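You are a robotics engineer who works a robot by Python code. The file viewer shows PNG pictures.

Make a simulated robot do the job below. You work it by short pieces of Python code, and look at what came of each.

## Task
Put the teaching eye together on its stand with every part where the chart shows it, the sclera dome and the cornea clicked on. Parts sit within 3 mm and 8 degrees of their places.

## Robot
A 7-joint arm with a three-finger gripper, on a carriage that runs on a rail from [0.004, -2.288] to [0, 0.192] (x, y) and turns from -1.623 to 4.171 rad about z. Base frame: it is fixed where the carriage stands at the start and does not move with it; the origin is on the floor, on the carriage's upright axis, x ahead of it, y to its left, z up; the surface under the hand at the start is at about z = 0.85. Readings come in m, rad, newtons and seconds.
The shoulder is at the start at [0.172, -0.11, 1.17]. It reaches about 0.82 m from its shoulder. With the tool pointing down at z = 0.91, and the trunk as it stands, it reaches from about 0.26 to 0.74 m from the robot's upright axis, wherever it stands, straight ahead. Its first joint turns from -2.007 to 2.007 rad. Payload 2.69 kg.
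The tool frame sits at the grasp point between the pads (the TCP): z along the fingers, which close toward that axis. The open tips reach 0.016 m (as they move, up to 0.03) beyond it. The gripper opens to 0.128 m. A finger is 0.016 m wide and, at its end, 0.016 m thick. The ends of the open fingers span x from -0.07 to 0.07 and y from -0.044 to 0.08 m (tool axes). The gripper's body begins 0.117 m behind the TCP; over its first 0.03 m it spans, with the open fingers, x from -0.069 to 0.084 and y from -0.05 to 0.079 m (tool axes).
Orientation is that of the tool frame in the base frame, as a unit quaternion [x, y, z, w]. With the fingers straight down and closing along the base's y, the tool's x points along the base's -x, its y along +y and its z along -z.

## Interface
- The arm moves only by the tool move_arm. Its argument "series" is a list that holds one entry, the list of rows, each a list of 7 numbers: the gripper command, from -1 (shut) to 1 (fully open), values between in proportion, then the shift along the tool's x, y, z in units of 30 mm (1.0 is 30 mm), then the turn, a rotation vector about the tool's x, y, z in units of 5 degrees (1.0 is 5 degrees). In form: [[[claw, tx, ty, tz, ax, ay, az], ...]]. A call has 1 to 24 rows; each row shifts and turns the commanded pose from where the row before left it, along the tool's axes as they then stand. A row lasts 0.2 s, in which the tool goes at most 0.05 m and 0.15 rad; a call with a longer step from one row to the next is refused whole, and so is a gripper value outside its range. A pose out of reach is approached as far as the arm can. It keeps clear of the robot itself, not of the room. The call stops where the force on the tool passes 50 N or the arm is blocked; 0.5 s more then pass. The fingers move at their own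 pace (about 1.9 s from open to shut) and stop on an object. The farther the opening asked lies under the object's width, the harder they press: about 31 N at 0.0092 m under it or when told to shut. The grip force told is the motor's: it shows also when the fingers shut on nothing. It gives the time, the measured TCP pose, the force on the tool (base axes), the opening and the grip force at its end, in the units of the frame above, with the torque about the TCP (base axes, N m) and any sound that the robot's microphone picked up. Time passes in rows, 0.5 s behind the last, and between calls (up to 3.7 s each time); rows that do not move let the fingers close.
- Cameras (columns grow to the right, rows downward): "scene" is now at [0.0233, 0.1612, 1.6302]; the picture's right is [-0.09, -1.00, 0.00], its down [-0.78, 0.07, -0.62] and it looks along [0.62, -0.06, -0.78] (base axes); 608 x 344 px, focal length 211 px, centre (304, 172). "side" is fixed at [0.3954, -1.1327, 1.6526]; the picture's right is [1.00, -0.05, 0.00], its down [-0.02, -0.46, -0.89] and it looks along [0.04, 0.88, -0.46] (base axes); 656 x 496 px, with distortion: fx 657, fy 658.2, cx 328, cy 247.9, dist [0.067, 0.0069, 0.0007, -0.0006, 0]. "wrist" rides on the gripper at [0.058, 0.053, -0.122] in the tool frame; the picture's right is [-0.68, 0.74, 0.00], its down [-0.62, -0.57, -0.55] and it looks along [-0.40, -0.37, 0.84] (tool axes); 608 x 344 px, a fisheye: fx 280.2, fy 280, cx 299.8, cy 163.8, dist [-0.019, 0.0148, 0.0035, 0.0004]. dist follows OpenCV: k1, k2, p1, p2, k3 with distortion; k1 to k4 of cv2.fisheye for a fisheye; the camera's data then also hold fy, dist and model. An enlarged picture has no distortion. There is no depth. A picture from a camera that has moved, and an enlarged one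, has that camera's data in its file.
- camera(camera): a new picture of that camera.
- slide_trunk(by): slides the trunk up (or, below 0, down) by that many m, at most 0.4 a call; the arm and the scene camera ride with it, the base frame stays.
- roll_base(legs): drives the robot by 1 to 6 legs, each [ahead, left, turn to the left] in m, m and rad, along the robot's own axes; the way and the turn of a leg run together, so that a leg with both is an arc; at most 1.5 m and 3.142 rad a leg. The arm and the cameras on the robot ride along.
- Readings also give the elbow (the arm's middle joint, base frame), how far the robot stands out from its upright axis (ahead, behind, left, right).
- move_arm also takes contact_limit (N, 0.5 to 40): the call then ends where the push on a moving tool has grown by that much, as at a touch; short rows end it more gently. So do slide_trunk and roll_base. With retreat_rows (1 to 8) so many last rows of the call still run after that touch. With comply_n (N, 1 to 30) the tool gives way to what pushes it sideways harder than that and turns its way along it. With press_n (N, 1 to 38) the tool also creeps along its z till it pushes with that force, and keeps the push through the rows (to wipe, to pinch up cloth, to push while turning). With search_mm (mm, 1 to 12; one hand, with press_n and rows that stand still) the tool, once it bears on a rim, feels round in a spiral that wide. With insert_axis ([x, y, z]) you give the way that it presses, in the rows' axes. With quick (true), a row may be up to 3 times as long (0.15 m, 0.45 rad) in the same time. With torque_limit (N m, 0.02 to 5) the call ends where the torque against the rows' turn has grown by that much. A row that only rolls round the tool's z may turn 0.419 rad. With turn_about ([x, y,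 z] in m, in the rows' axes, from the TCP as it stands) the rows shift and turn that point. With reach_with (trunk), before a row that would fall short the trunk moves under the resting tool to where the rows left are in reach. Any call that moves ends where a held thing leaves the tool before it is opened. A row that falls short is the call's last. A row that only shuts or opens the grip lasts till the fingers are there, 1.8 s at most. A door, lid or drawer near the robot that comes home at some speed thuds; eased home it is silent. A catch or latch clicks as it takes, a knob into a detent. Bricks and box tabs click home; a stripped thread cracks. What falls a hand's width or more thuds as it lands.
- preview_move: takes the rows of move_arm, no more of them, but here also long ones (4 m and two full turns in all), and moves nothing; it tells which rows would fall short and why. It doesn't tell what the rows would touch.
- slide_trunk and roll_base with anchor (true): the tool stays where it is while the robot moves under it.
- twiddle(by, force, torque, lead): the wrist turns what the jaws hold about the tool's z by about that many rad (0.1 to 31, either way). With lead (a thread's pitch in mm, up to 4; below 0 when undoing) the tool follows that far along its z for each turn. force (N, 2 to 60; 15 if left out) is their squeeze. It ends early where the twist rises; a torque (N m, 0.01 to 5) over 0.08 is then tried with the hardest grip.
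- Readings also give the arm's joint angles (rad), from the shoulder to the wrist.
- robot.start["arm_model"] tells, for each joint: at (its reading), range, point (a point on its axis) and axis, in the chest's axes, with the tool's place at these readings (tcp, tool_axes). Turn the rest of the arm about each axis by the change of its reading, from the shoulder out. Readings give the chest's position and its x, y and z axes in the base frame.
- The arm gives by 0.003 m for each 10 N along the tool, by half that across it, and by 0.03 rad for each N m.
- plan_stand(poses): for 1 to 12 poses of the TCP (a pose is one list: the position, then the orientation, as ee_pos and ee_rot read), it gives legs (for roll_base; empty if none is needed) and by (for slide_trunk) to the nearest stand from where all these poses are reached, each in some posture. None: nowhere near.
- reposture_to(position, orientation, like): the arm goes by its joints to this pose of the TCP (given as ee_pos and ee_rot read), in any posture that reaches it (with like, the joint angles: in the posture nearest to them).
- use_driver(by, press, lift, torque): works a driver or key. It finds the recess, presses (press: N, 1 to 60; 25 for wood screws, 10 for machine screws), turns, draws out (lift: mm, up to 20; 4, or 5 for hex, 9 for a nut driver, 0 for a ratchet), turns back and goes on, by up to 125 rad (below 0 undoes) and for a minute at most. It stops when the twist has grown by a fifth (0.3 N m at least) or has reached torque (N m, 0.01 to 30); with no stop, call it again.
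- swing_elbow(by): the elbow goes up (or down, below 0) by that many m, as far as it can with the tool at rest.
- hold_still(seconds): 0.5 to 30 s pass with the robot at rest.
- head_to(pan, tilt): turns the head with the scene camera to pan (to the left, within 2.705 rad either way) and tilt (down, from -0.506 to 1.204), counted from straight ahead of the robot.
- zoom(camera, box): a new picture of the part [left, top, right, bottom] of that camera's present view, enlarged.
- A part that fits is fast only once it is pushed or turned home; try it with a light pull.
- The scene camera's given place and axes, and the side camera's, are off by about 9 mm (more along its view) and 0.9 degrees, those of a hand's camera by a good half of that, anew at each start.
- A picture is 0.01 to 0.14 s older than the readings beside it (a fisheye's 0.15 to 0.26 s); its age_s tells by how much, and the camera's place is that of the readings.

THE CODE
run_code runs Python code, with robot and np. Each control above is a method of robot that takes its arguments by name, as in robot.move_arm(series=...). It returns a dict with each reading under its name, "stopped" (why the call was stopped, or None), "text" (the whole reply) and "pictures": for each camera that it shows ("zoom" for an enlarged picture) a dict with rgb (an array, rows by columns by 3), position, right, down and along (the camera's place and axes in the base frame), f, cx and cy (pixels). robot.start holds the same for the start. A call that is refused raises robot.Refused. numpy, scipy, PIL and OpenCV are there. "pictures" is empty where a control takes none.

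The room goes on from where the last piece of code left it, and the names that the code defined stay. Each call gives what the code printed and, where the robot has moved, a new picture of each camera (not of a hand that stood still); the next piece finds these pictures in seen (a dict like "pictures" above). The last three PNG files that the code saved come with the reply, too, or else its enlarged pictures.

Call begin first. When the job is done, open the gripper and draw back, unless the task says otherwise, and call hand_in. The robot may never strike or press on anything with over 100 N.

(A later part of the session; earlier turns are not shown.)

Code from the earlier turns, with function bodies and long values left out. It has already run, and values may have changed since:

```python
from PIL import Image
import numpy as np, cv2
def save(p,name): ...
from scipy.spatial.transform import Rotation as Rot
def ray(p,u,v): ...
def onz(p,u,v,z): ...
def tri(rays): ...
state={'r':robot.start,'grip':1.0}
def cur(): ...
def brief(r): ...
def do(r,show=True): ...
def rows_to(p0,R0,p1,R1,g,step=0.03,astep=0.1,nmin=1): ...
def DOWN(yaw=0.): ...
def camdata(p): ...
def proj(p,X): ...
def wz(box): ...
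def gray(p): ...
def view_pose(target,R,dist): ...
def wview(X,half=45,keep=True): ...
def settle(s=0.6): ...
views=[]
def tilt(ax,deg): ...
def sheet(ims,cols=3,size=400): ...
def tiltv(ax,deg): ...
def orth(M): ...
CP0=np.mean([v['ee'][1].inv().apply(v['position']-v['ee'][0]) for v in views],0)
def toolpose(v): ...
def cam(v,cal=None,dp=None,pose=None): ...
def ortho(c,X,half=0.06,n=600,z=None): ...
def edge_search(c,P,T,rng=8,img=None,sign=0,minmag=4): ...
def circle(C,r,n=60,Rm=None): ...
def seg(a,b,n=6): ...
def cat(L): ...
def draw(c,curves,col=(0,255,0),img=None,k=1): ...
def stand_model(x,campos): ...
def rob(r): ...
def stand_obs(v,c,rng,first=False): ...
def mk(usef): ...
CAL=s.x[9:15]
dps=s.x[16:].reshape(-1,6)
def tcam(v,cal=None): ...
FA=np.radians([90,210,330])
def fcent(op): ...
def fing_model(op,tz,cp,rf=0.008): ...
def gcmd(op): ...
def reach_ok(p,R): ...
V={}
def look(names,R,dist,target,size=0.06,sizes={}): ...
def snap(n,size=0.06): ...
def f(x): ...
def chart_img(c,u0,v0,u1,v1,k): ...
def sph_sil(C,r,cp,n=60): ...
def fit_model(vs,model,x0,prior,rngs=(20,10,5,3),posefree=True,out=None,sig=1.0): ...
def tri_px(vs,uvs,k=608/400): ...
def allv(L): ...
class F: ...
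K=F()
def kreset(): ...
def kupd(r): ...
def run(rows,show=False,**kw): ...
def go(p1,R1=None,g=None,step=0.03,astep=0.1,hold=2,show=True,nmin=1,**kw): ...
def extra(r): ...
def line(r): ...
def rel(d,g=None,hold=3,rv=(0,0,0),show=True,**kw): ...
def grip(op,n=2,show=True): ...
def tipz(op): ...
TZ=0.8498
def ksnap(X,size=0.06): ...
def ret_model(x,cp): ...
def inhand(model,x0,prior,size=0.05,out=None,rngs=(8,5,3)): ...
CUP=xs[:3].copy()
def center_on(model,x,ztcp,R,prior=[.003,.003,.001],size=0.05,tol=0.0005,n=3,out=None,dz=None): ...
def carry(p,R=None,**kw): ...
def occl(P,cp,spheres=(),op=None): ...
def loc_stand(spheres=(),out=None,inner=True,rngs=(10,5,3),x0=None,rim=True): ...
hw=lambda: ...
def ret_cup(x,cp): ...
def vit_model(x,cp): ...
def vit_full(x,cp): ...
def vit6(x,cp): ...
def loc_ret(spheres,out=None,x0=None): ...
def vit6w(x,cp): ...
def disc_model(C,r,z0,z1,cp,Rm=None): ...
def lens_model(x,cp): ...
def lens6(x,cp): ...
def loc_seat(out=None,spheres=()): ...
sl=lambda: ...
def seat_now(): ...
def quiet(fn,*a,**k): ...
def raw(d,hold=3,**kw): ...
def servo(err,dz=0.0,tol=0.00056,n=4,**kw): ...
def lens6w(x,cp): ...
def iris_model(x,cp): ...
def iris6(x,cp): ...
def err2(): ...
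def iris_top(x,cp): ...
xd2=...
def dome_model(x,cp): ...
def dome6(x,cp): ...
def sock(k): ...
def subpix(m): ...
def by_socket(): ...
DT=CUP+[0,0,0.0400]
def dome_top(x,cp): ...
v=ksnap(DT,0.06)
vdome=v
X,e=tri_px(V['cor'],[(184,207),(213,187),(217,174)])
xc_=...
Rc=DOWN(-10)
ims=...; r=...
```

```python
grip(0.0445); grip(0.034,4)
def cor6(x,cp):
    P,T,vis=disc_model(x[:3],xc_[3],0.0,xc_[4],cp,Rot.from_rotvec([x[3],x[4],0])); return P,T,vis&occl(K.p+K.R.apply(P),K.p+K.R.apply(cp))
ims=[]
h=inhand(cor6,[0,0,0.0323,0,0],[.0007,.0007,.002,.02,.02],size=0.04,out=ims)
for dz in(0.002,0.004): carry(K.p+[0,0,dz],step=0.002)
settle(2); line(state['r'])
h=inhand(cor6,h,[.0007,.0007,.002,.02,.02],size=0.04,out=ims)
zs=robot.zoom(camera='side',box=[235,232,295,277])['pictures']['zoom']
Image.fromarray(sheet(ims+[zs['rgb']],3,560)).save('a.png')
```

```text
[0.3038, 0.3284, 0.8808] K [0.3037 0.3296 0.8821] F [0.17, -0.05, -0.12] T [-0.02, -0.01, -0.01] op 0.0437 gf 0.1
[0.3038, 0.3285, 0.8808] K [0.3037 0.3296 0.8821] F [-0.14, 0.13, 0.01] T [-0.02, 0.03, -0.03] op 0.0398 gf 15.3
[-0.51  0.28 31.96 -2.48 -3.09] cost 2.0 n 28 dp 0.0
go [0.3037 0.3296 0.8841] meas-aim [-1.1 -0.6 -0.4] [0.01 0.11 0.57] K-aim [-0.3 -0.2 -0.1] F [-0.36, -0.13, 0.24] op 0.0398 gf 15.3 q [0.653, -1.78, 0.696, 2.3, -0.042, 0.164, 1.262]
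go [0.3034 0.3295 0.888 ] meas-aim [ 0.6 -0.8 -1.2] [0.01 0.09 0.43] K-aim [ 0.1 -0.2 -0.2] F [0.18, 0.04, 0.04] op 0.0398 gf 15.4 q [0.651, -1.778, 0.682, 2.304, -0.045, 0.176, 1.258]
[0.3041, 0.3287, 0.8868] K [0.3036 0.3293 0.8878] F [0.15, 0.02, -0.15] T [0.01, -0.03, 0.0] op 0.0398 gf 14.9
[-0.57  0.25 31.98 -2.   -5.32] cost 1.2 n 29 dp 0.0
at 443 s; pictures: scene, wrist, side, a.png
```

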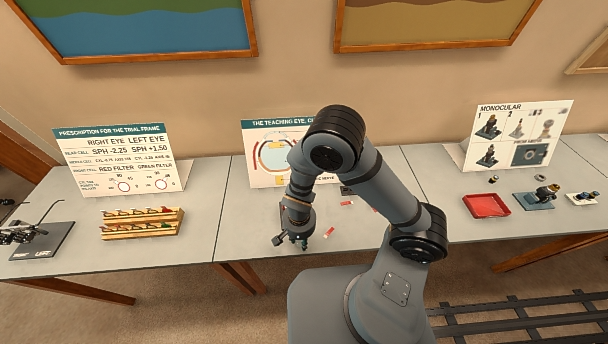

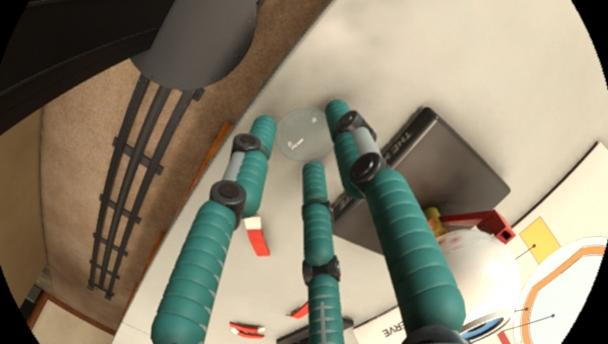

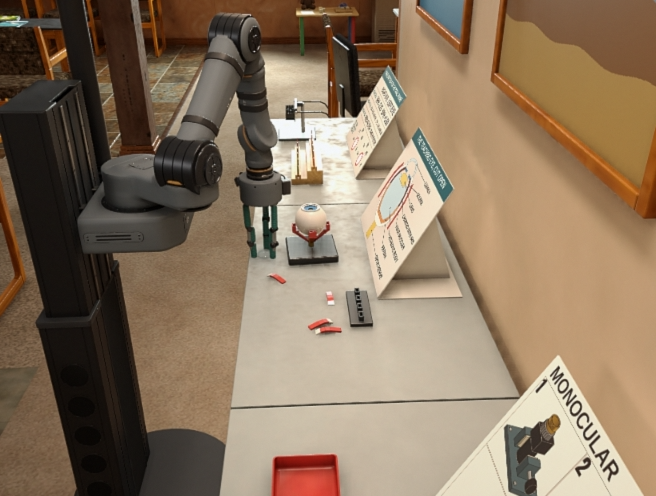

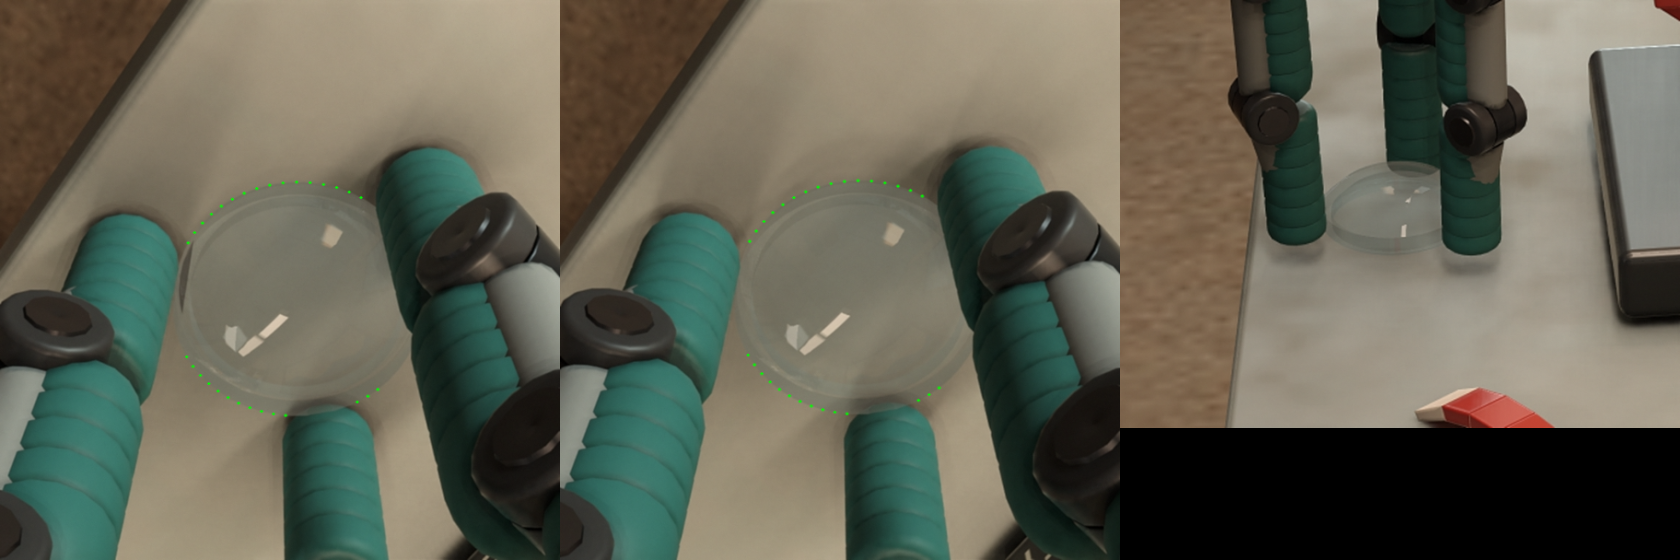

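```python
carry([0.305,0.33,0.95],step=0.008,show=False)
carry([0.33,0.335,1.04],step=0.01,show=False)
carry([CUP[0],CUP[1],1.04],DOWN(45),step=0.01,astep=0.08,hold=3)
ims=[]
h=inhand(cor6,h,[.0007,.0007,.001,.01,.01],size=0.04,out=ims,rngs=(5,3))
def err():
    v=ksnap(DT,0.05)
    def m(x,cp):
        P,T=circle(x[:3],xd2[3]); P2,T2=sph_sil(x[:3]-[0,0,xd2[5]],xd2[4],cp); dz=(P2-x[:3])[:,2]+xd2[5]
        P,T=np.vstack([P,P2]),np.vstack([T,T2])
        return P,T,np.r_[np.ones(60,bool),(dz<0.018)&(dz>-0.008)]&occl(P,cp)
    x=quiet(fit_model,[v],m,DT,[.002,.002,.0006],rngs=(9,5,3),posefree=False,out=ims); return x-hw()
servo(err); servo(err,-0.015); servo(err,-0.008)
Image.fromarray(sheet([ims[0],ims[-1]],2,608)).save('a.png')
```

```text
go [0.4218 0.3422 1.04  ] meas-aim [ 0.4  0.6 -0.7] [-0.12 -0.3  -0.23] K-aim [ 0.1  0.1 -0.1] F [0.41, 0.01, 0.19] op 0.0398 gf 14.9 q [0.469, -1.297, 0.347, 1.957, -0.265, 0.974, -0.206]
[-0.21  0.55 31.47  3.44 -6.84] cost 5.6 n 25 dp 0.0
   err [ -0.81  -0.61 -31.36] F [0.41, 0.01, 0.19] z 1.0393
   err [ -0.67   0.73 -31.36] F [-0.1, 0.23, -0.15] z 1.0395
   err [ -0.74  -0.32 -31.34] F [0.19, -0.24, -0.17] z 1.0406
   err [  0.29  -0.43 -31.41] F [0.09, -0.15, 0.05] z 1.0389
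   err [  0.43  -1.3  -17.25] F [0.43, 0.13, -0.3] z 1.0255
   err [  0.5    0.17 -17.21] F [0.06, -0.08, -0.01] z 1.0263
   err [ 0.59  0.08 -9.77] F [0.12, -0.14, -0.41] z 1.0183
   err [-0.47  0.19 -9.92] F [0.11, -0.21, 0.03] z 1.0185
at 457 s; pictures: scene, wrist, side, a.png
```

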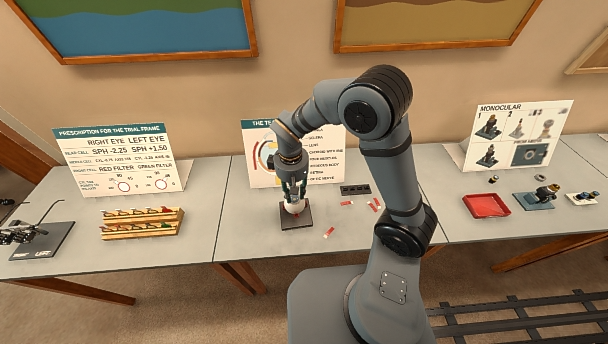

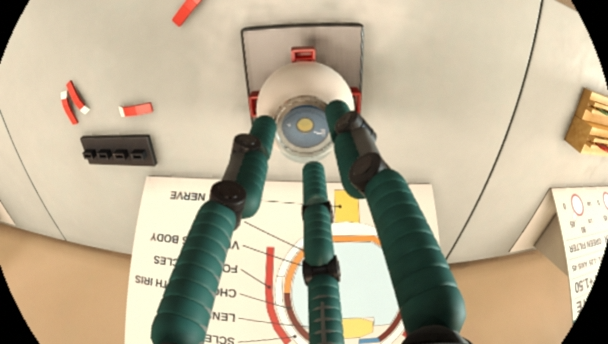

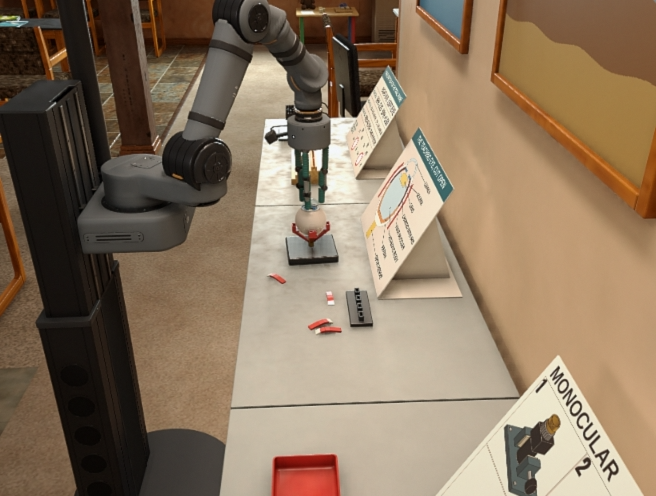

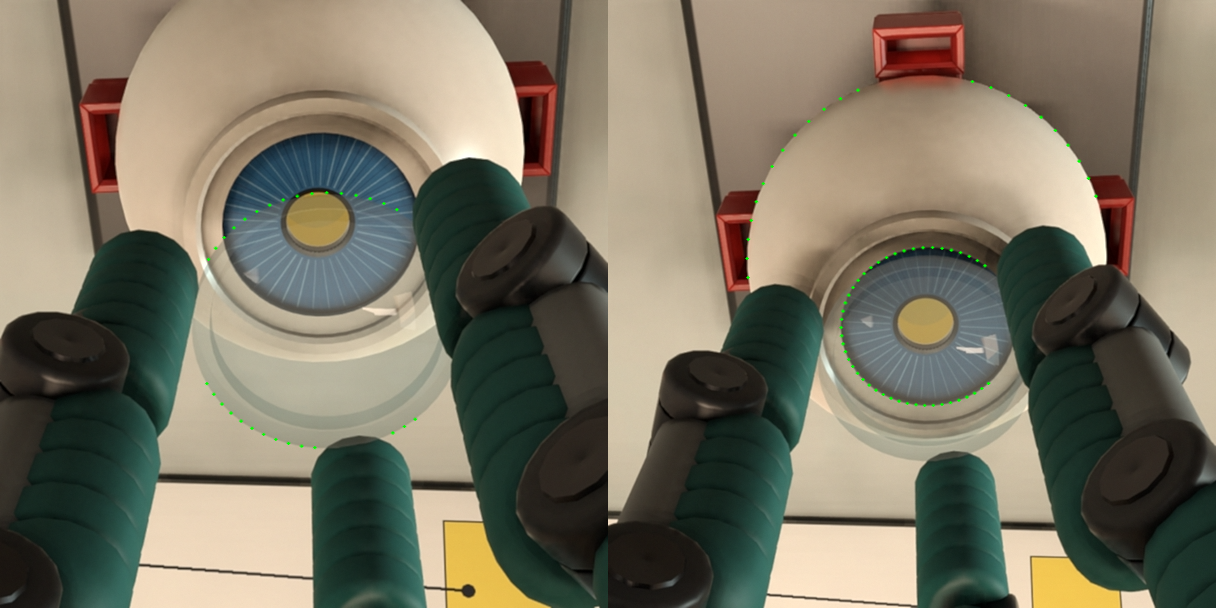

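```python
h=np.array([-0.0004,0.00035,0.0318,0,0])
e=servo(err,-0.004); e=servo(err,-0.002)
r=rel([0,0,-0.006],step=0.0004,contact_limit=2.0,hold=0,show=False); line(settle())
print(err()*1000)
zs=robot.zoom(camera='side',box=[282,182,342,227])['pictures']['zoom']
Image.fromarray(sheet([ksnap(DT,0.035)['rgb'],zs['rgb']],2,608)).save('a.png')
```

```text
err [-0.44  1.32 -5.47] F [0.06, 0.24, 0.32] z 1.0139
   err [-0.78  0.27 -5.42] F [-0.04, 0.15, 0.32] z 1.0137
   err [-0.73  0.29 -5.47] F [0.08, -0.15, -0.18] z 1.0137
   err [ 0.28  0.29 -5.3 ] F [0.06, -0.05, -0.05] z 1.0142
   err [ 0.38  0.19 -3.5 ] F [0.3, 0.16, -0.07] z 1.0119
t 463.2 pos [0.4205, 0.3425, 1.0098] rv [-0.24 -0.24 44.67] F [0.4, 0.5, -0.2] T [-0.02, 0.0, 0.0] open 0.0395 gf 14.4 stop stopped in row 7: the force on the tool changed by as much as was asked; the commanded pose now lies on the row's line, as far along as the tool got
   >> joints allow a turn about the tool's z of: [3.142, -2.793]
   >> stopped in row 7: the force on the tool changed by as much as was asked; the commanded pose now lies on the row's line, as far along as the tool got
[0.4205, 0.3425, 1.0099] K [0.4205 0.3425 1.0098] F [0.52, 0.17, 0.24] T [0.02, 0.0, 0.0] op 0.0395 gf 14.3
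[ 0.9151  0.0101 -1.4823]
at 464 s; pictures: scene, wrist, side, a.png
```

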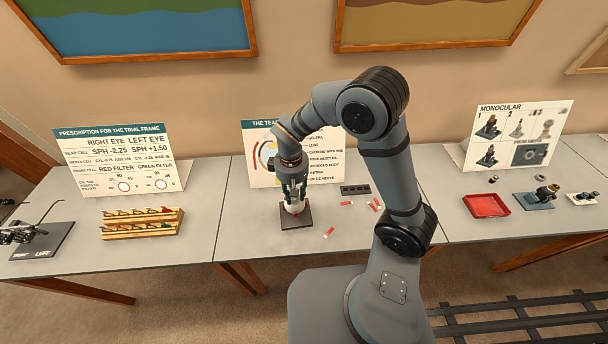

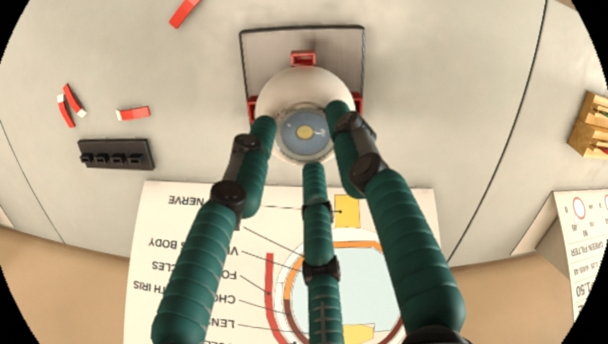

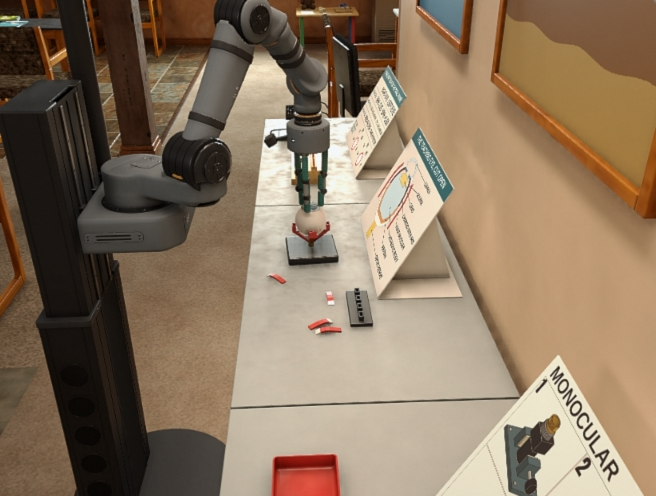

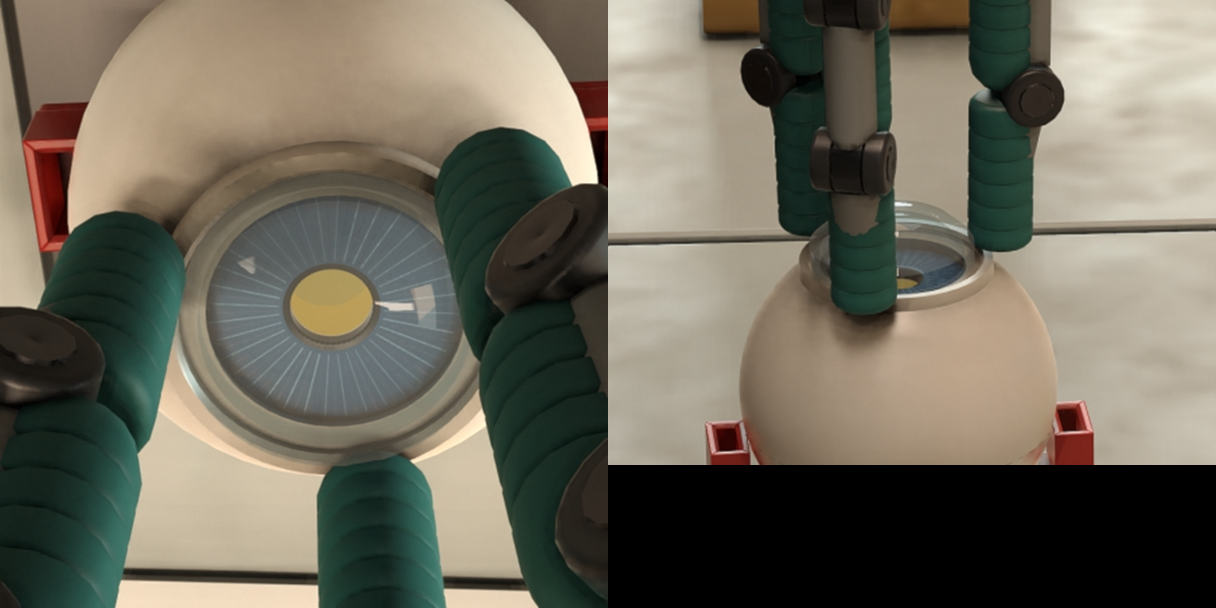

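```python
raw([0,0,0.001]); e=servo(err,tol=0.0005)
r=rel([0,0,-0.004],step=0.0004,contact_limit=3.0,hold=0,show=False); line(settle())
print(err()*1000)
zs=robot.zoom(camera='side',box=[282,182,342,227])['pictures']['zoom']
Image.fromarray(sheet([ksnap(DT,0.035)['rgb'],zs['rgb']],2,608)).save('a.png')
```

```text
err [ 0.83  0.05 -2.28] F [-0.39, 0.03, -0.27] z 1.0115
   err [ 0.95  1.04 -2.36] F [-0.49, -0.35, 0.06] z 1.0112
   err [-0.21 -0.84 -3.29] F [0.14, 0.53, -0.08] z 1.0112
   err [-0.23 -0.83 -3.22] F [-0.2, 0.25, -0.3] z 1.0112
t 470.5 pos [0.4219, 0.3408, 1.0101] rv [-0.12 -0.24 44.77] F [-0.8, -0.3, 1.4] T [-0.02, 0.0, 0.04] open 0.0395 gf 14.7 stop stopped in row 8: the force on the tool changed by as much as was asked; the commanded pose now lies on the row's line, as far along as the tool got
   >> joints allow a turn about the tool's z of: [3.142, -2.793]
   >> stopped in row 8: the force on the tool changed by as much as was asked; the commanded pose now lies on the row's line, as far along as the tool got
[0.4219, 0.3408, 1.0101] K [0.4219 0.3408 1.0101] F [-0.51, 0.16, 0.26] T [-0.01, 0.01, -0.03] op 0.0395 gf 14.6
[-0.2404  0.0487 -0.8549]
at 471 s; pictures: scene, wrist, side, a.png
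```

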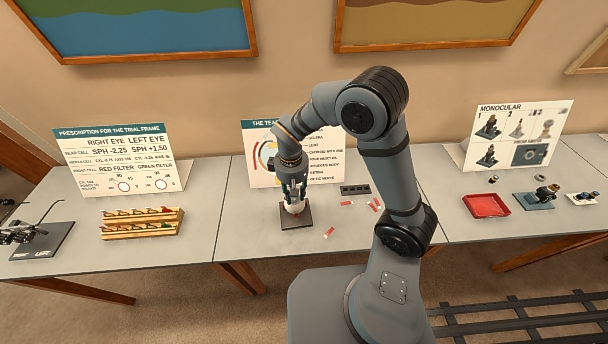

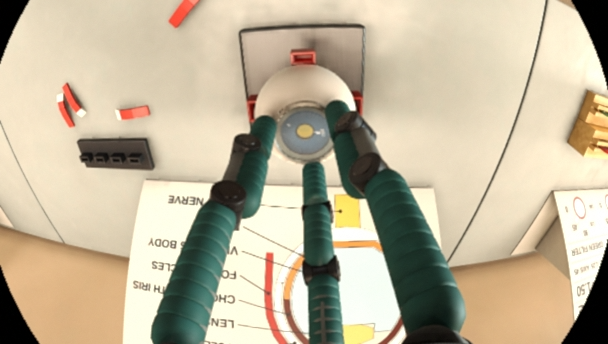

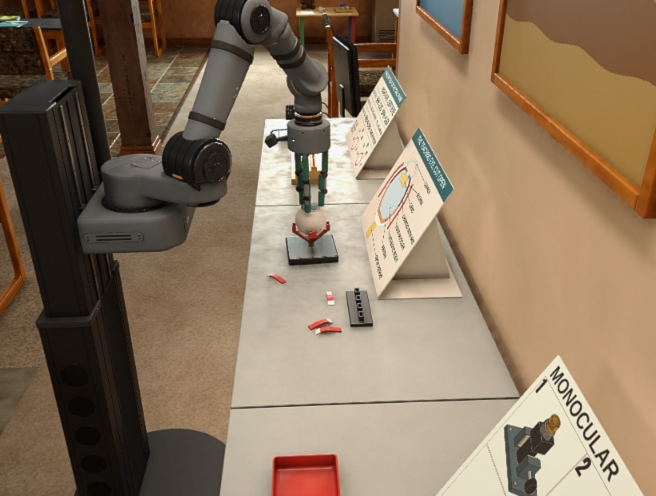

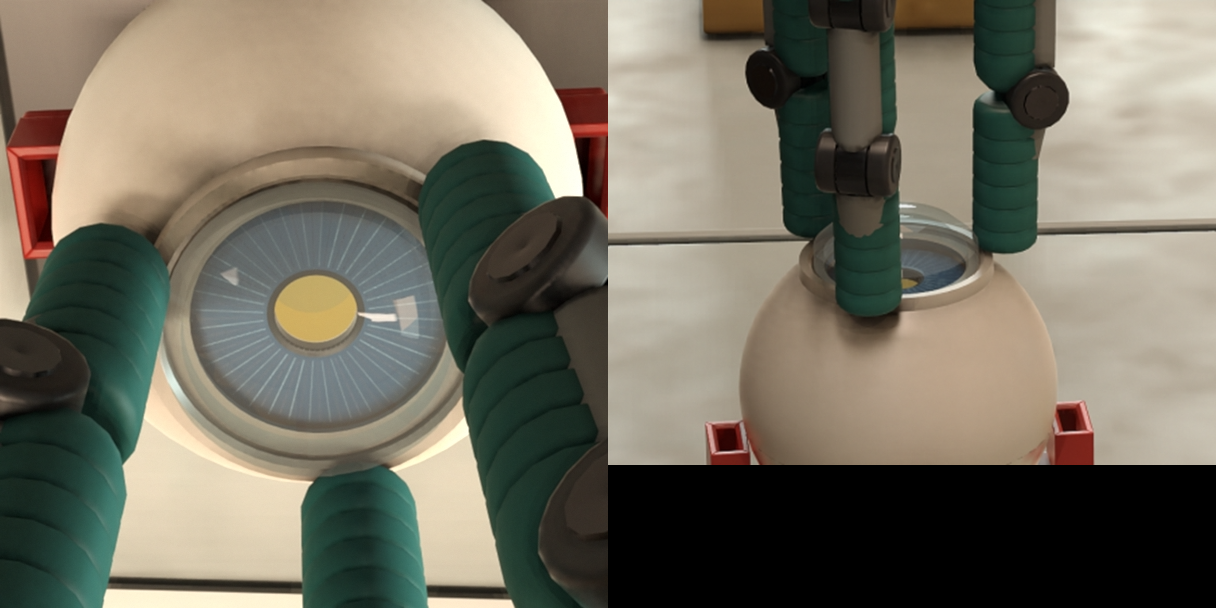

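```python
raw([0,0,0.0004]); grip(0.047); grip(0.055)
rel([0,0,0.02],step=0.005); grip(0.09)
v=ksnap(DT,0.035)
zs=robot.zoom(camera='side',box=[282,182,342,227])['pictures']['zoom']
Image.fromarray(sheet([v['rgb'],zs['rgb']],2,700)).save('a.png')
```

```text
[0.422, 0.3409, 1.0101] K [0.4219 0.3408 1.0103] F [0.05, -0.52, 0.11] T [0.0, 0.01, 0.0] op 0.0468 gf 0.1
[0.4221, 0.3409, 1.0101] K [0.4219 0.3408 1.0103] F [-0.11, -0.19, 0.23] T [0.0, 0.0, 0.01] op 0.055 gf 0.1
[0.4216, 0.3409, 1.0289] K [0.4218 0.3408 1.0298] F [0.12, -0.1, 0.05] T [-0.03, 0.0, 0.01] op 0.055 gf 0.0
[0.4216, 0.3409, 1.0288] K [0.4218 0.3408 1.0298] F [-0.04, -0.33, 0.28] T [-0.01, 0.01, 0.01] op 0.0895 gf 0.0
at 476 s; pictures: scene, wrist, side, a.png
```

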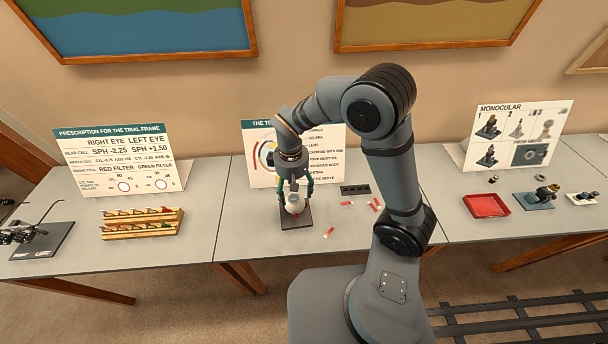

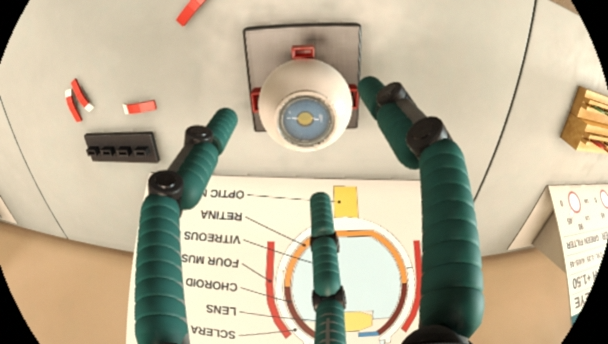

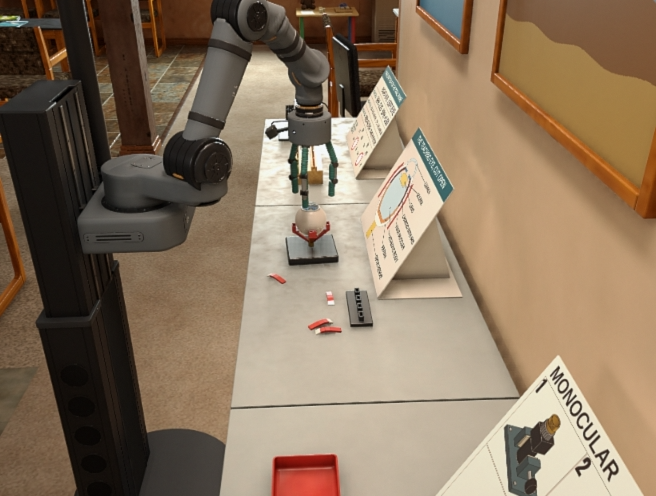

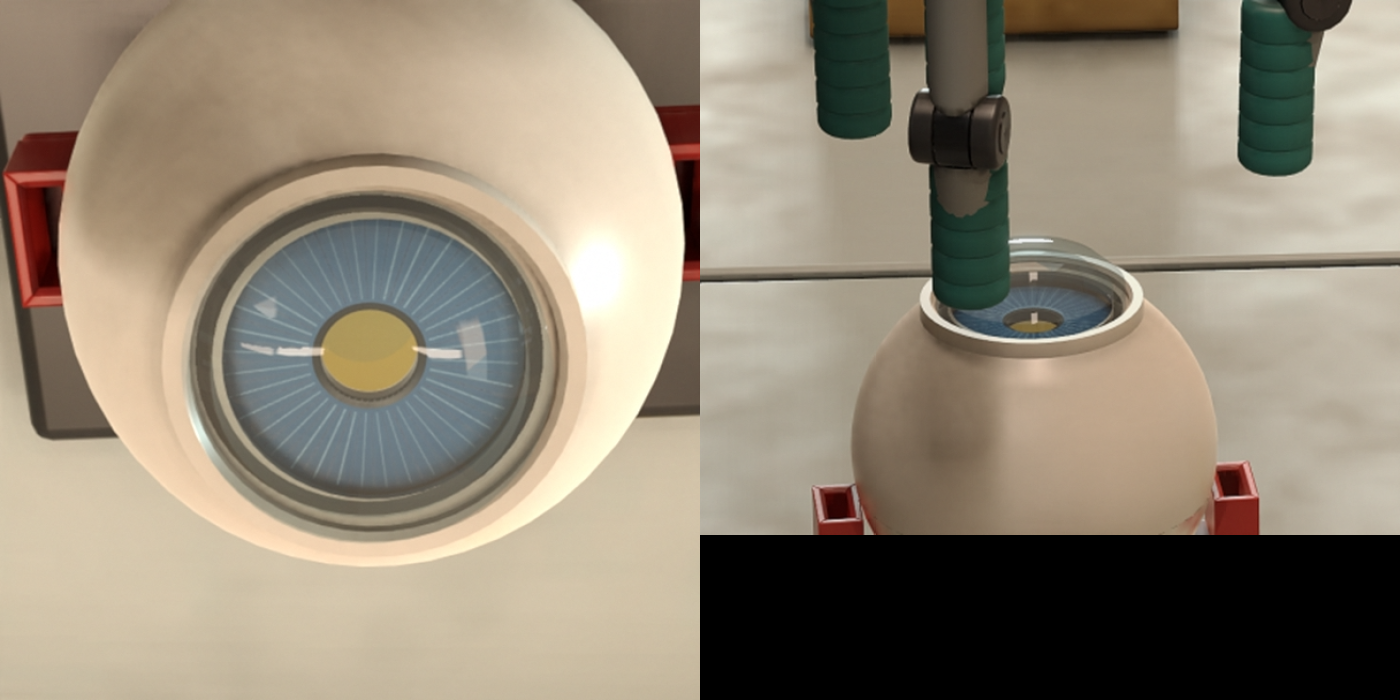

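```python
HEARD=[]
def do(r,show=True):
    state['r']=r
    for l in r['text'].split('\n'):
        if l.startswith('heard'): HEARD.append((r['time_s'],l)); print('   ** ',r['time_s'],l)
    if show: brief(r)
    return r
h=np.array([0,0,0.04,0,0]); servo(err)
grip(0.008,3)
r=rel([0,0,-0.010],step=0.002,contact_limit=2.0,hold=0,show=False); line(r)
r=rel([0,0,-0.008],step=0.0005,contact_limit=3.0,hold=0,show=False); line(r)
if not HEARD:
    r=rel([0,0,-0.005],step=0.0004,contact_limit=8.0,hold=0,show=False); line(r)
print(HEARD)
```

```text
err [ -0.54   0.83 -12.69] F [-0.04, -0.33, 0.28] z 1.0288
   err [  0.36  -0.31 -12.56] F [-0.19, 0.12, 0.25] z 1.0277
[0.4213, 0.3423, 1.0277] K [0.4217 0.3416 1.0293] F [0.09, 0.16, -0.01] T [0.0, 0.02, -0.01] op 0.0082 gf 0.1
[0.4225, 0.3407, 1.0187] K [0.4218 0.3414 1.0192] F [-0.8, 0.9, -0.1] T [-0.01, 0.0, 0.0] op 0.0082 gf 0.1
   **  482.6 heard: snap
t 482.6 pos [0.4224, 0.3412, 1.017] rv [ 0.    0.12 44.77] F [0.9, -0.3, 0.0] T [0.02, -0.02, -0.01] open 0.0082 gf 0.0 stop stopped in row 8: the force on the tool changed by as much as was asked; the commanded pose now lies on the row's line, as far along as the tool got
   >> joints allow a turn about the tool's z of: [3.142, -2.793]
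   >> heard: snap
   >> stopped in row 8: the force on the tool changed by as much as was asked; the commanded pose now lies on the row's line, as far along as the tool got
[0.4224, 0.3412, 1.017] K [0.4224 0.3412 1.017 ] F [0.9, -0.3, 0.0] T [0.02, -0.02, -0.01] op 0.0082 gf 0.0
   >> heard: snap
   >> stopped in row 8: the force on the tool changed by as much as was asked; the commanded pose now lies on the row's line, as far along as the tool got
[(482.6, 'heard: snap')]
at 483 s; pictures: scene, wrist, side, 733_zoom.png, 735_zoom.png
```

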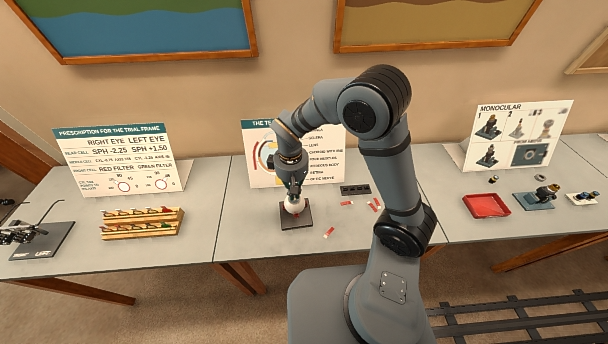

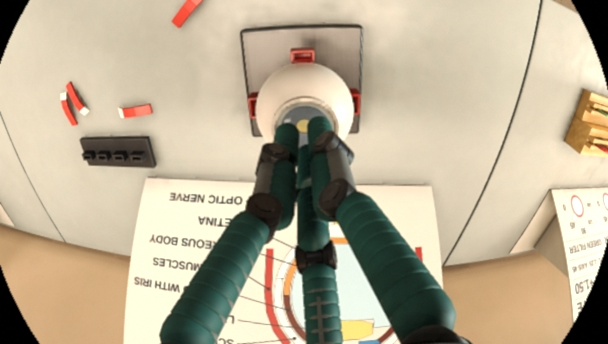

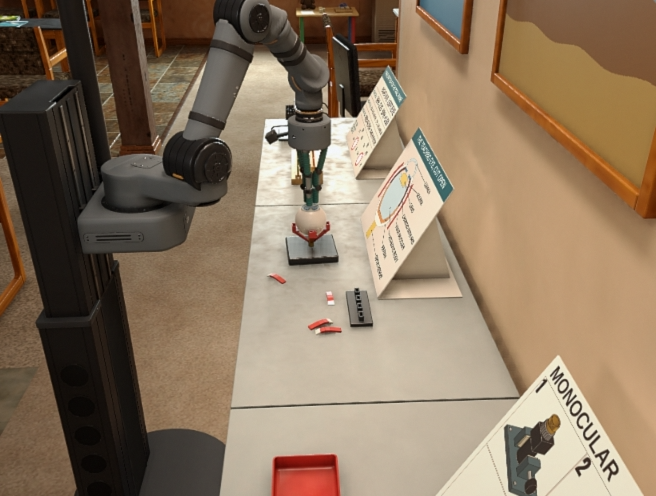

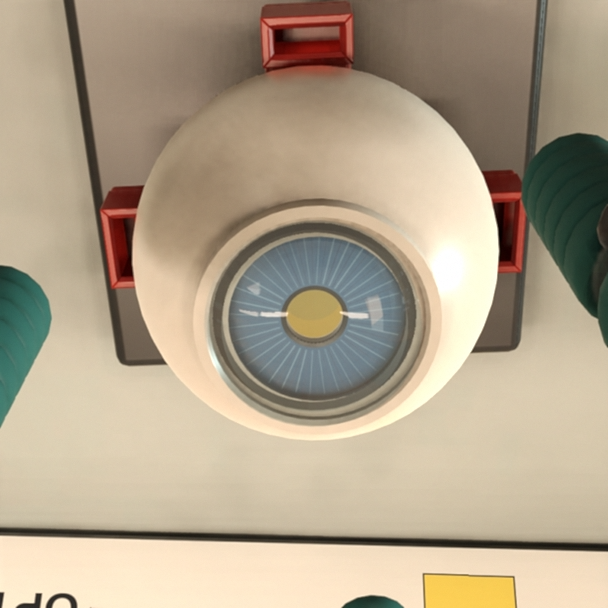

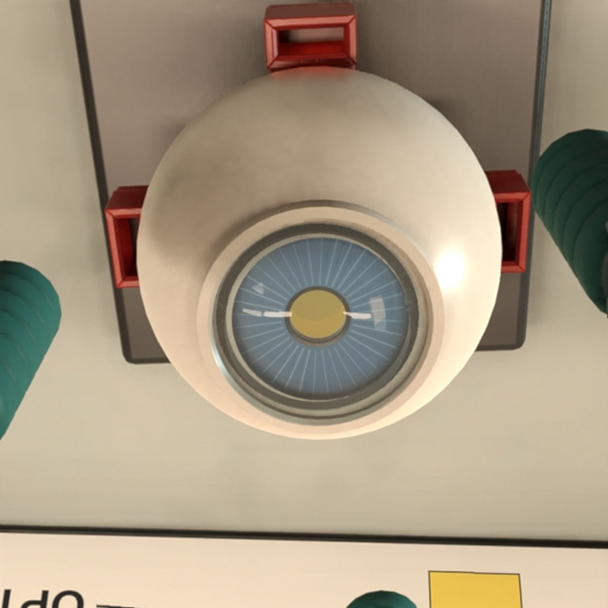

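```python
go([CUP[0],CUP[1],1.06],step=0.01,show=False)
Image.fromarray(np.vstack([np.hstack([V['m3'][0]['rgb'],V['m3'][1]['rgb'],V['m3'][2]['rgb']]),np.hstack([V['m4'][0]['rgb'],V['m4'][1]['rgb'],V['m1'][2]['rgb']])])).save('a.png')
```

```text
at 484 s; pictures: scene, wrist, side, a.png
```

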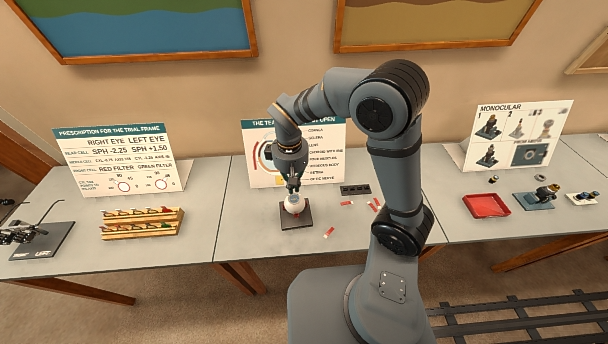

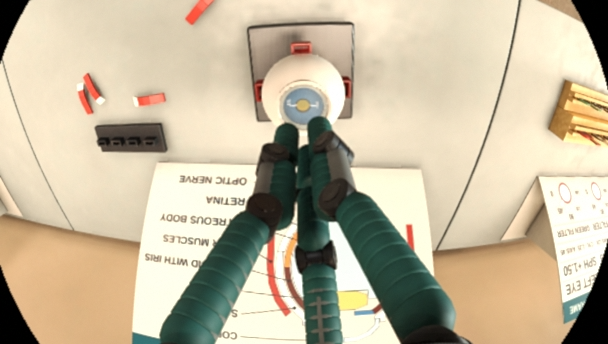

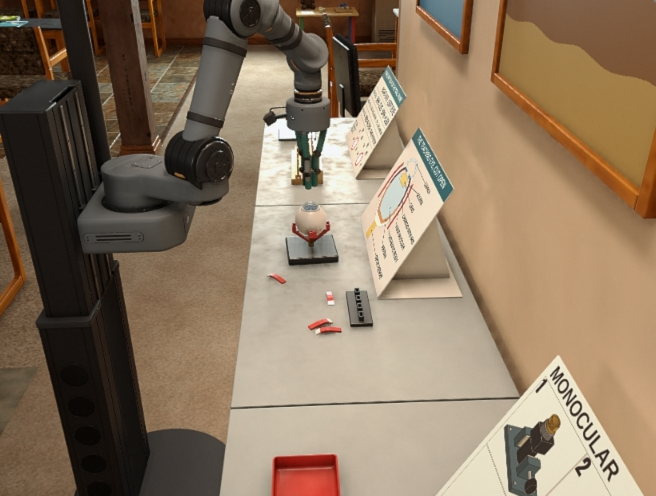

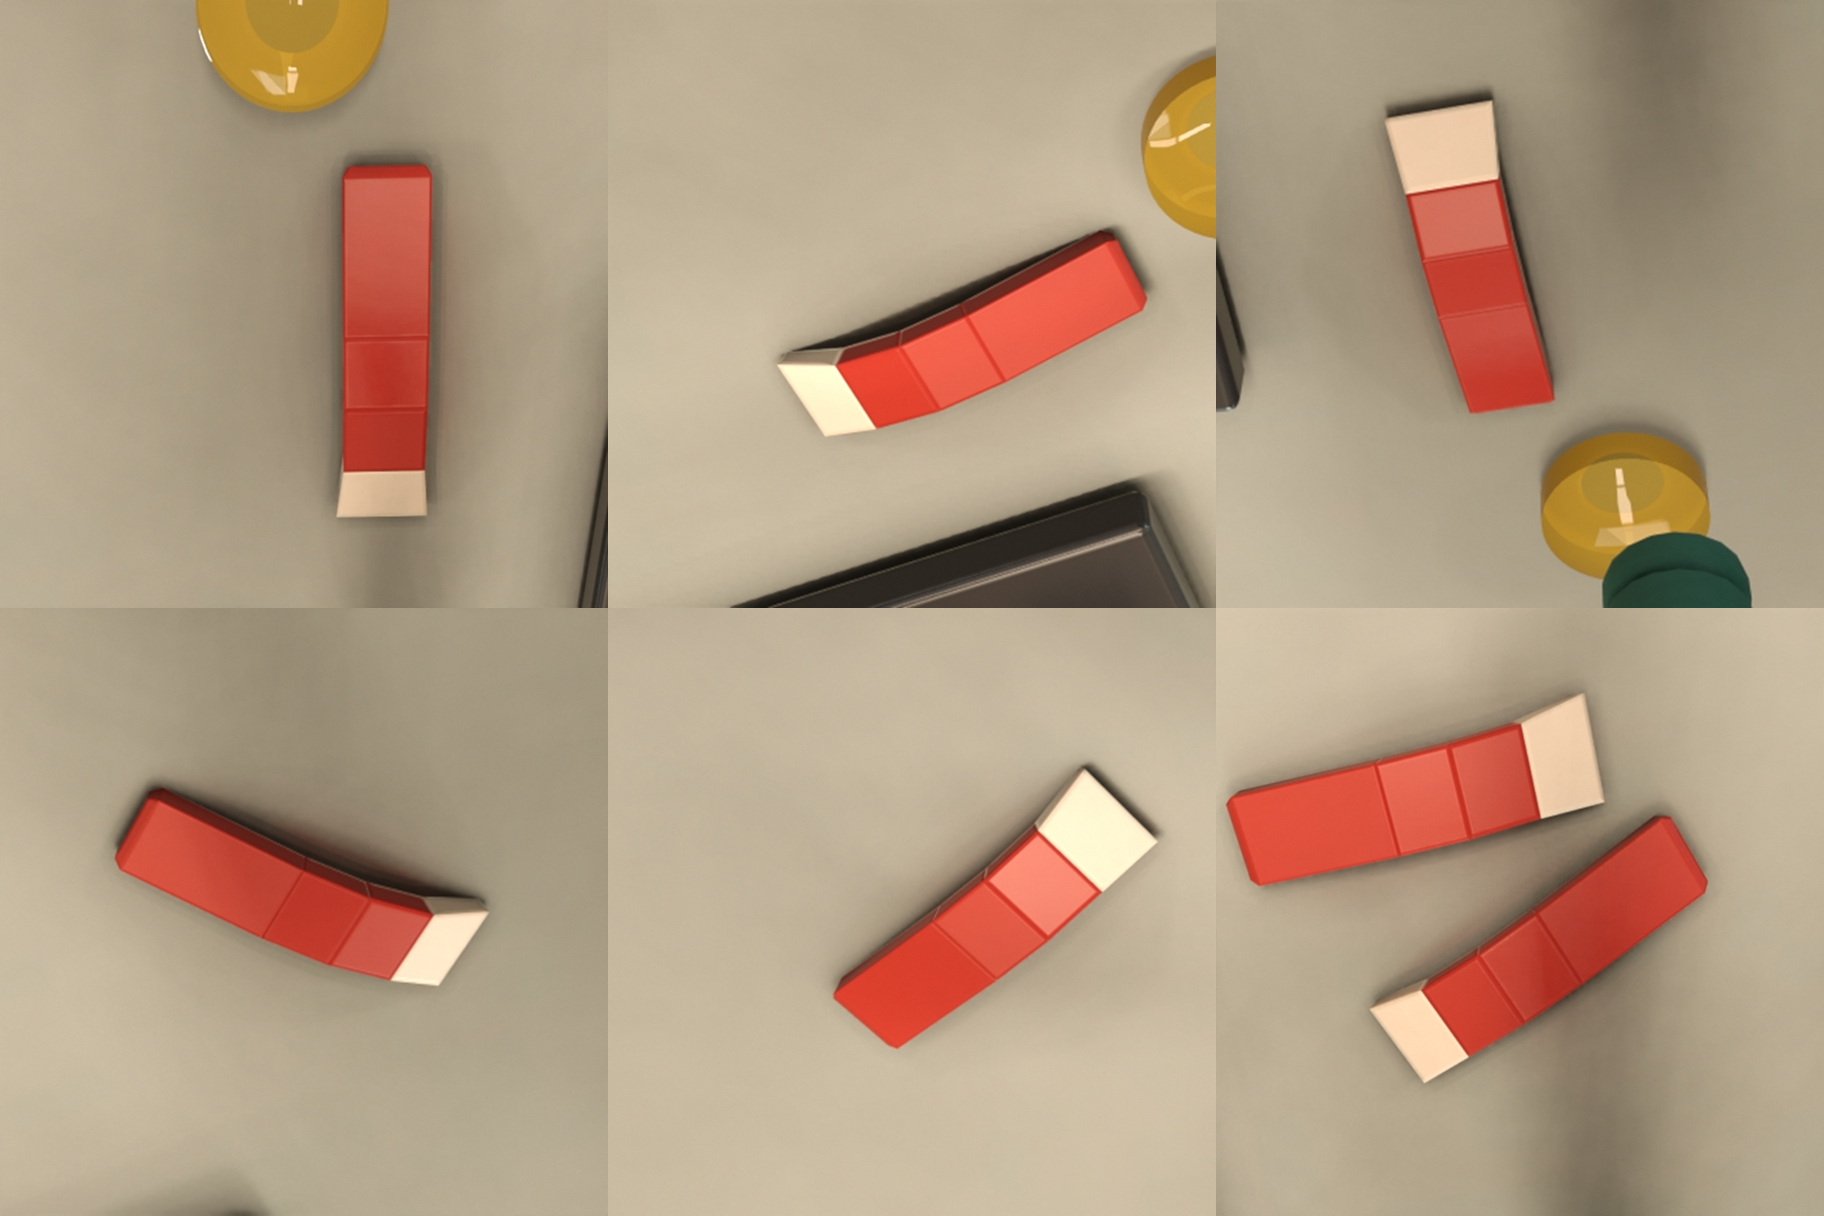

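```python
px={'AL':[(344,178),(504,239),(338,399)],'AR':[(431,177),(535,309),(254,412)],
'BL':[(344,338),(358,316),(308,305)],'BR':[(429,336),(397,381),(223,318)],
'CL':[(344,410),(293,346),(294,248)],'CR':[(427,408),(332,410),(208,262)],
'DL':[(344,472),(228,365),(282,179)],'DR':[(425,470),(268,428),(190,193)],
'EL':[(337,517),(170,364),(276,101)],'ER':[(427,515),(217,436),(170,119)]}
Q={}
for k,u in px.items(): Q[k],e=tri_px(V['m3'],u,k=1); print(k,np.round(Q[k]*1000,1),e)
mid={k:(Q[k+'L']+Q[k+'R'])/2 for k in 'ABCDE'}
s_=mid['B']-mid['A'];s_/=np.linalg.norm(s_)
w_=np.mean([Q[k+'R']-Q[k+'L'] for k in 'ABCDE'],0);w_-=s_*(w_@s_);w_/=np.linalg.norm(w_)
u_=np.cross(w_,s_);u_*=np.sign(u_[2])
print('incline',np.degrees(np.arcsin(s_[2])),s_,u_)
for k in 'ABCDE': print(k,'s',round((mid[k]-mid['A'])@s_*1000,2),'u',round((mid[k]-mid['A'])@u_*1000,2),'width',round(np.linalg.norm(Q[k+'L']-Q[k+'R'])*1000,2),'h',round((mid[k][2]-TZ)*1000,2))
# the socket, seen straight from above
ims=[]
for i,k in((9,1),(12,2),(12,3),(9,2)):
    c=cam(views[i],CAL,dps[i],views[i]['tp']); im=ortho(c,sock(k)[0],0.012,480)
    ims.append(im); print(i,k,(c['position']-sock(k)[0]))
Image.fromarray(sheet(ims,4,480)).save('a.png')
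```

```text
AL [450.  149.4 853.1] [0.63 0.66 0.04]
AR [462.6 149.8 853.5] [0.36 0.35 0.13]
BL [451.4 127.2 857.7] [0.24 0.14 0.35]
BR [463.9 128.  857.7] [0.09 0.07 0.06]
CL [452.1 116.7 858.4] [0.35 0.24 0.26]
CR [464.5 117.4 858.4] [0.14 0.2  0.09]
DL [452.5 106.1 856.7] [0.22 0.23 0.03]
DR [465.3 106.8 856.5] [0.12 0.14 0.03]
EL [452.   96.6 851.9] [0.21 0.24 0.04]
ER [466.8  97.4 852. ] [0.09 0.16 0.1 ]
incline 11.342512809029323 [ 0.0606 -0.9786  0.1967] [-0.0166  0.196   0.9805]
A s 0.0 u 0.0 width 12.62 h 3.49
B s 22.4 u -0.0 width 12.57 h 7.89
C s 32.96 u -1.4 width 12.48 h 8.6
D s 42.99 u -5.24 width 12.82 h 6.8
E s 51.35 u -11.67 width 14.76 h 2.15
9 1 [-0.0089 -0.011   0.3038]
12 2 [-0.0151 -0.0383  0.2884]
12 3 [-0.0598  0.0001  0.2884]
9 2 [0.0296 0.0337 0.3038]
at 484 s; pictures: a.png
```

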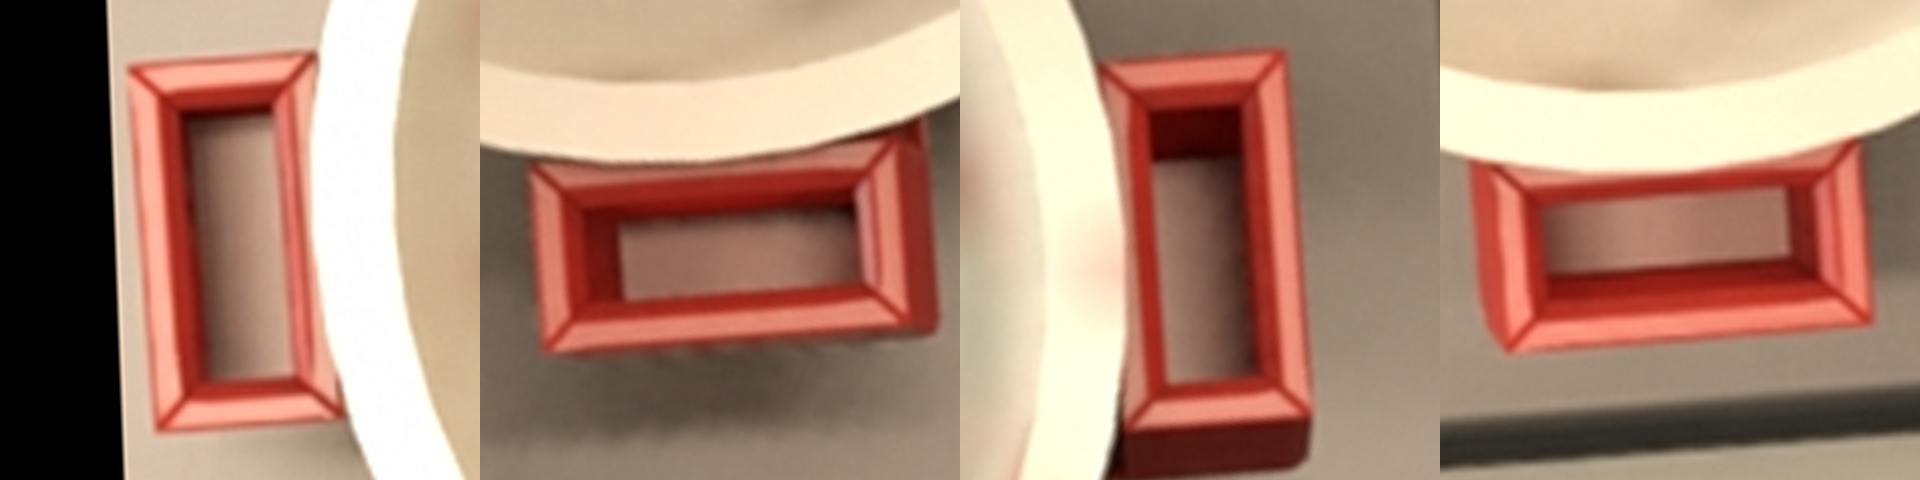

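```python
c=cam(vdome,pose=vdome['tp']); print('chart foot',onz(c,5,471,0.851),onz(c,600,491,0.851))
c=cam(V['chart'][0],pose=V['chart'][0]['tp']); c2=cam(vdome,pose=vdome['tp'])
print('nerve dot',tri([ray(c,298,205),ray(c2,419,558)]))
ZH=np.array([0,0,1.])
NF=np.array([np.cos(FA[2]),np.sin(FA[2]),0])     # toward the free finger
TF=np.cross(ZH,NF)
def tool_R(z,n):
    A=np.array([n,np.cross(z,n),z]).T; B=np.array([NF,TF,ZH]).T
    return Rot.from_matrix(A@B.T)
def pick_R(az,th):
    a=np.array([np.cos(az),np.sin(az),0]);th=np.radians(th)
    return tool_R(-(np.sin(th)*a+np.cos(th)*ZH),-np.cos(th)*a+np.sin(th)*ZH)
def ins_R(k,ph):
    e=sock(k)[1];ph=np.radians(ph)
    return tool_R(-(np.sin(ph)*e+np.cos(ph)*ZH),np.cos(ph)*e-np.sin(ph)*ZH)
def pinch_pt(op): return -NF*(op/2+0.008)/2+ZH*tipz(op)
OPM=0.0173
def pose7(p,R): return [*map(float,p),*map(float,R.as_quat())]
poses=[]
for k in range(4):
    R=ins_R(k,33.7); X=sock(k)[0]+[0,0,0.026]; p=X-R.apply(pinch_pt(OPM))
    camp=p+R.apply(CP0+CAL[:3]); nrm=np.array([-0.863,0,0.506])
    print(k,p,'wrist',p-R.apply(ZH*0.28),'cam',camp,'chart gap: cam',(camp-[0.563,0,0.85])@nrm,'body',(p-R.apply(ZH*0.117)-[0.563,0,0.85])@nrm,(p-R.apply(ZH*0.2)-[0.563,0,0.85])@nrm)
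    print('  ',robot.plan_stand(poses=[pose7(p,R),pose7(p+[0,0,0.04],R)])['text'].replace('\n',' '))
    rows=rows_to(K.p,K.R,p+[0,0,0.05],R,-0.8,0.04,0.14)+rows_to(p+[0,0,0.05],R,p,R,-0.8,0.03,0.14)
    print('  ',len(rows),robot.preview_move(series=[rows[:24]])['text'])
for az in(-90,-45,0):
    R=pick_R(np.radians(az),45); p=np.array([0.458,0.117,0.856])-R.apply(pinch_pt(OPM))
    rows=rows_to(K.p,K.R,p+[0,0,0.08],R,-0.8,0.04,0.14)+rows_to(p+[0,0,0.08],R,p,R,-0.8,0.04,0.14)
    print(az,len(rows),robot.preview_move(series=[rows[:24]])['text'])
```

```text
chart foot [0.5629 0.2073 0.851 ] [0.5628 0.481  0.851 ]
nerve dot (array([0.5824, 0.3954, 0.8795]), [np.float64(0.0006507779140953499), np.float64(0.0006507779140953403)])
0 [0.486  0.347  0.9785] wrist [0.6409 0.3587 1.2114] cam [0.5893 0.2728 1.0737] chart gap: cam 0.09049712803807104 body 0.12485944328024444 0.12016871009154748
   legs: [[0.0001, 0.019, 0.0], [0.0, 0.0, 0.524]] by: 0.0
   17 every row is in reach
1 [0.417  0.4063 0.9785] wrist [0.4054 0.5613 1.2114] cam [0.4913 0.5096 1.0737] chart gap: cam 0.17509718522263484 body 0.2444584205984585 0.2823778807947593
   legs: [[0.0001, 0.019, 0.0], [0.0, 0.0, 0.262]] by: 0.0
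   23 every row is in reach
2 [0.3577 0.3374 0.9785] wrist [0.2027 0.3257 1.2114] cam [0.2544 0.4116 1.0737] chart gap: cam 0.3795277770217769 body 0.3473341013675412 0.42190565299871025
   legs: [] by: 0.0
   12 every row is in reach
3 [0.4267 0.278  0.9785] wrist [0.4383 0.1231 1.2114] cam [0.3524 0.1747 1.0737] chart gap: cam 0.2949277198372131 body 0.2277351240493272 0.25969648229549847
   legs: [] by: 0.0
   7 every row is in reach
-90 23 every row is in reach
-45 18 every row is in reach
0 13 every row is in reach
at 484 s; pictures: scene, wrist, side
```

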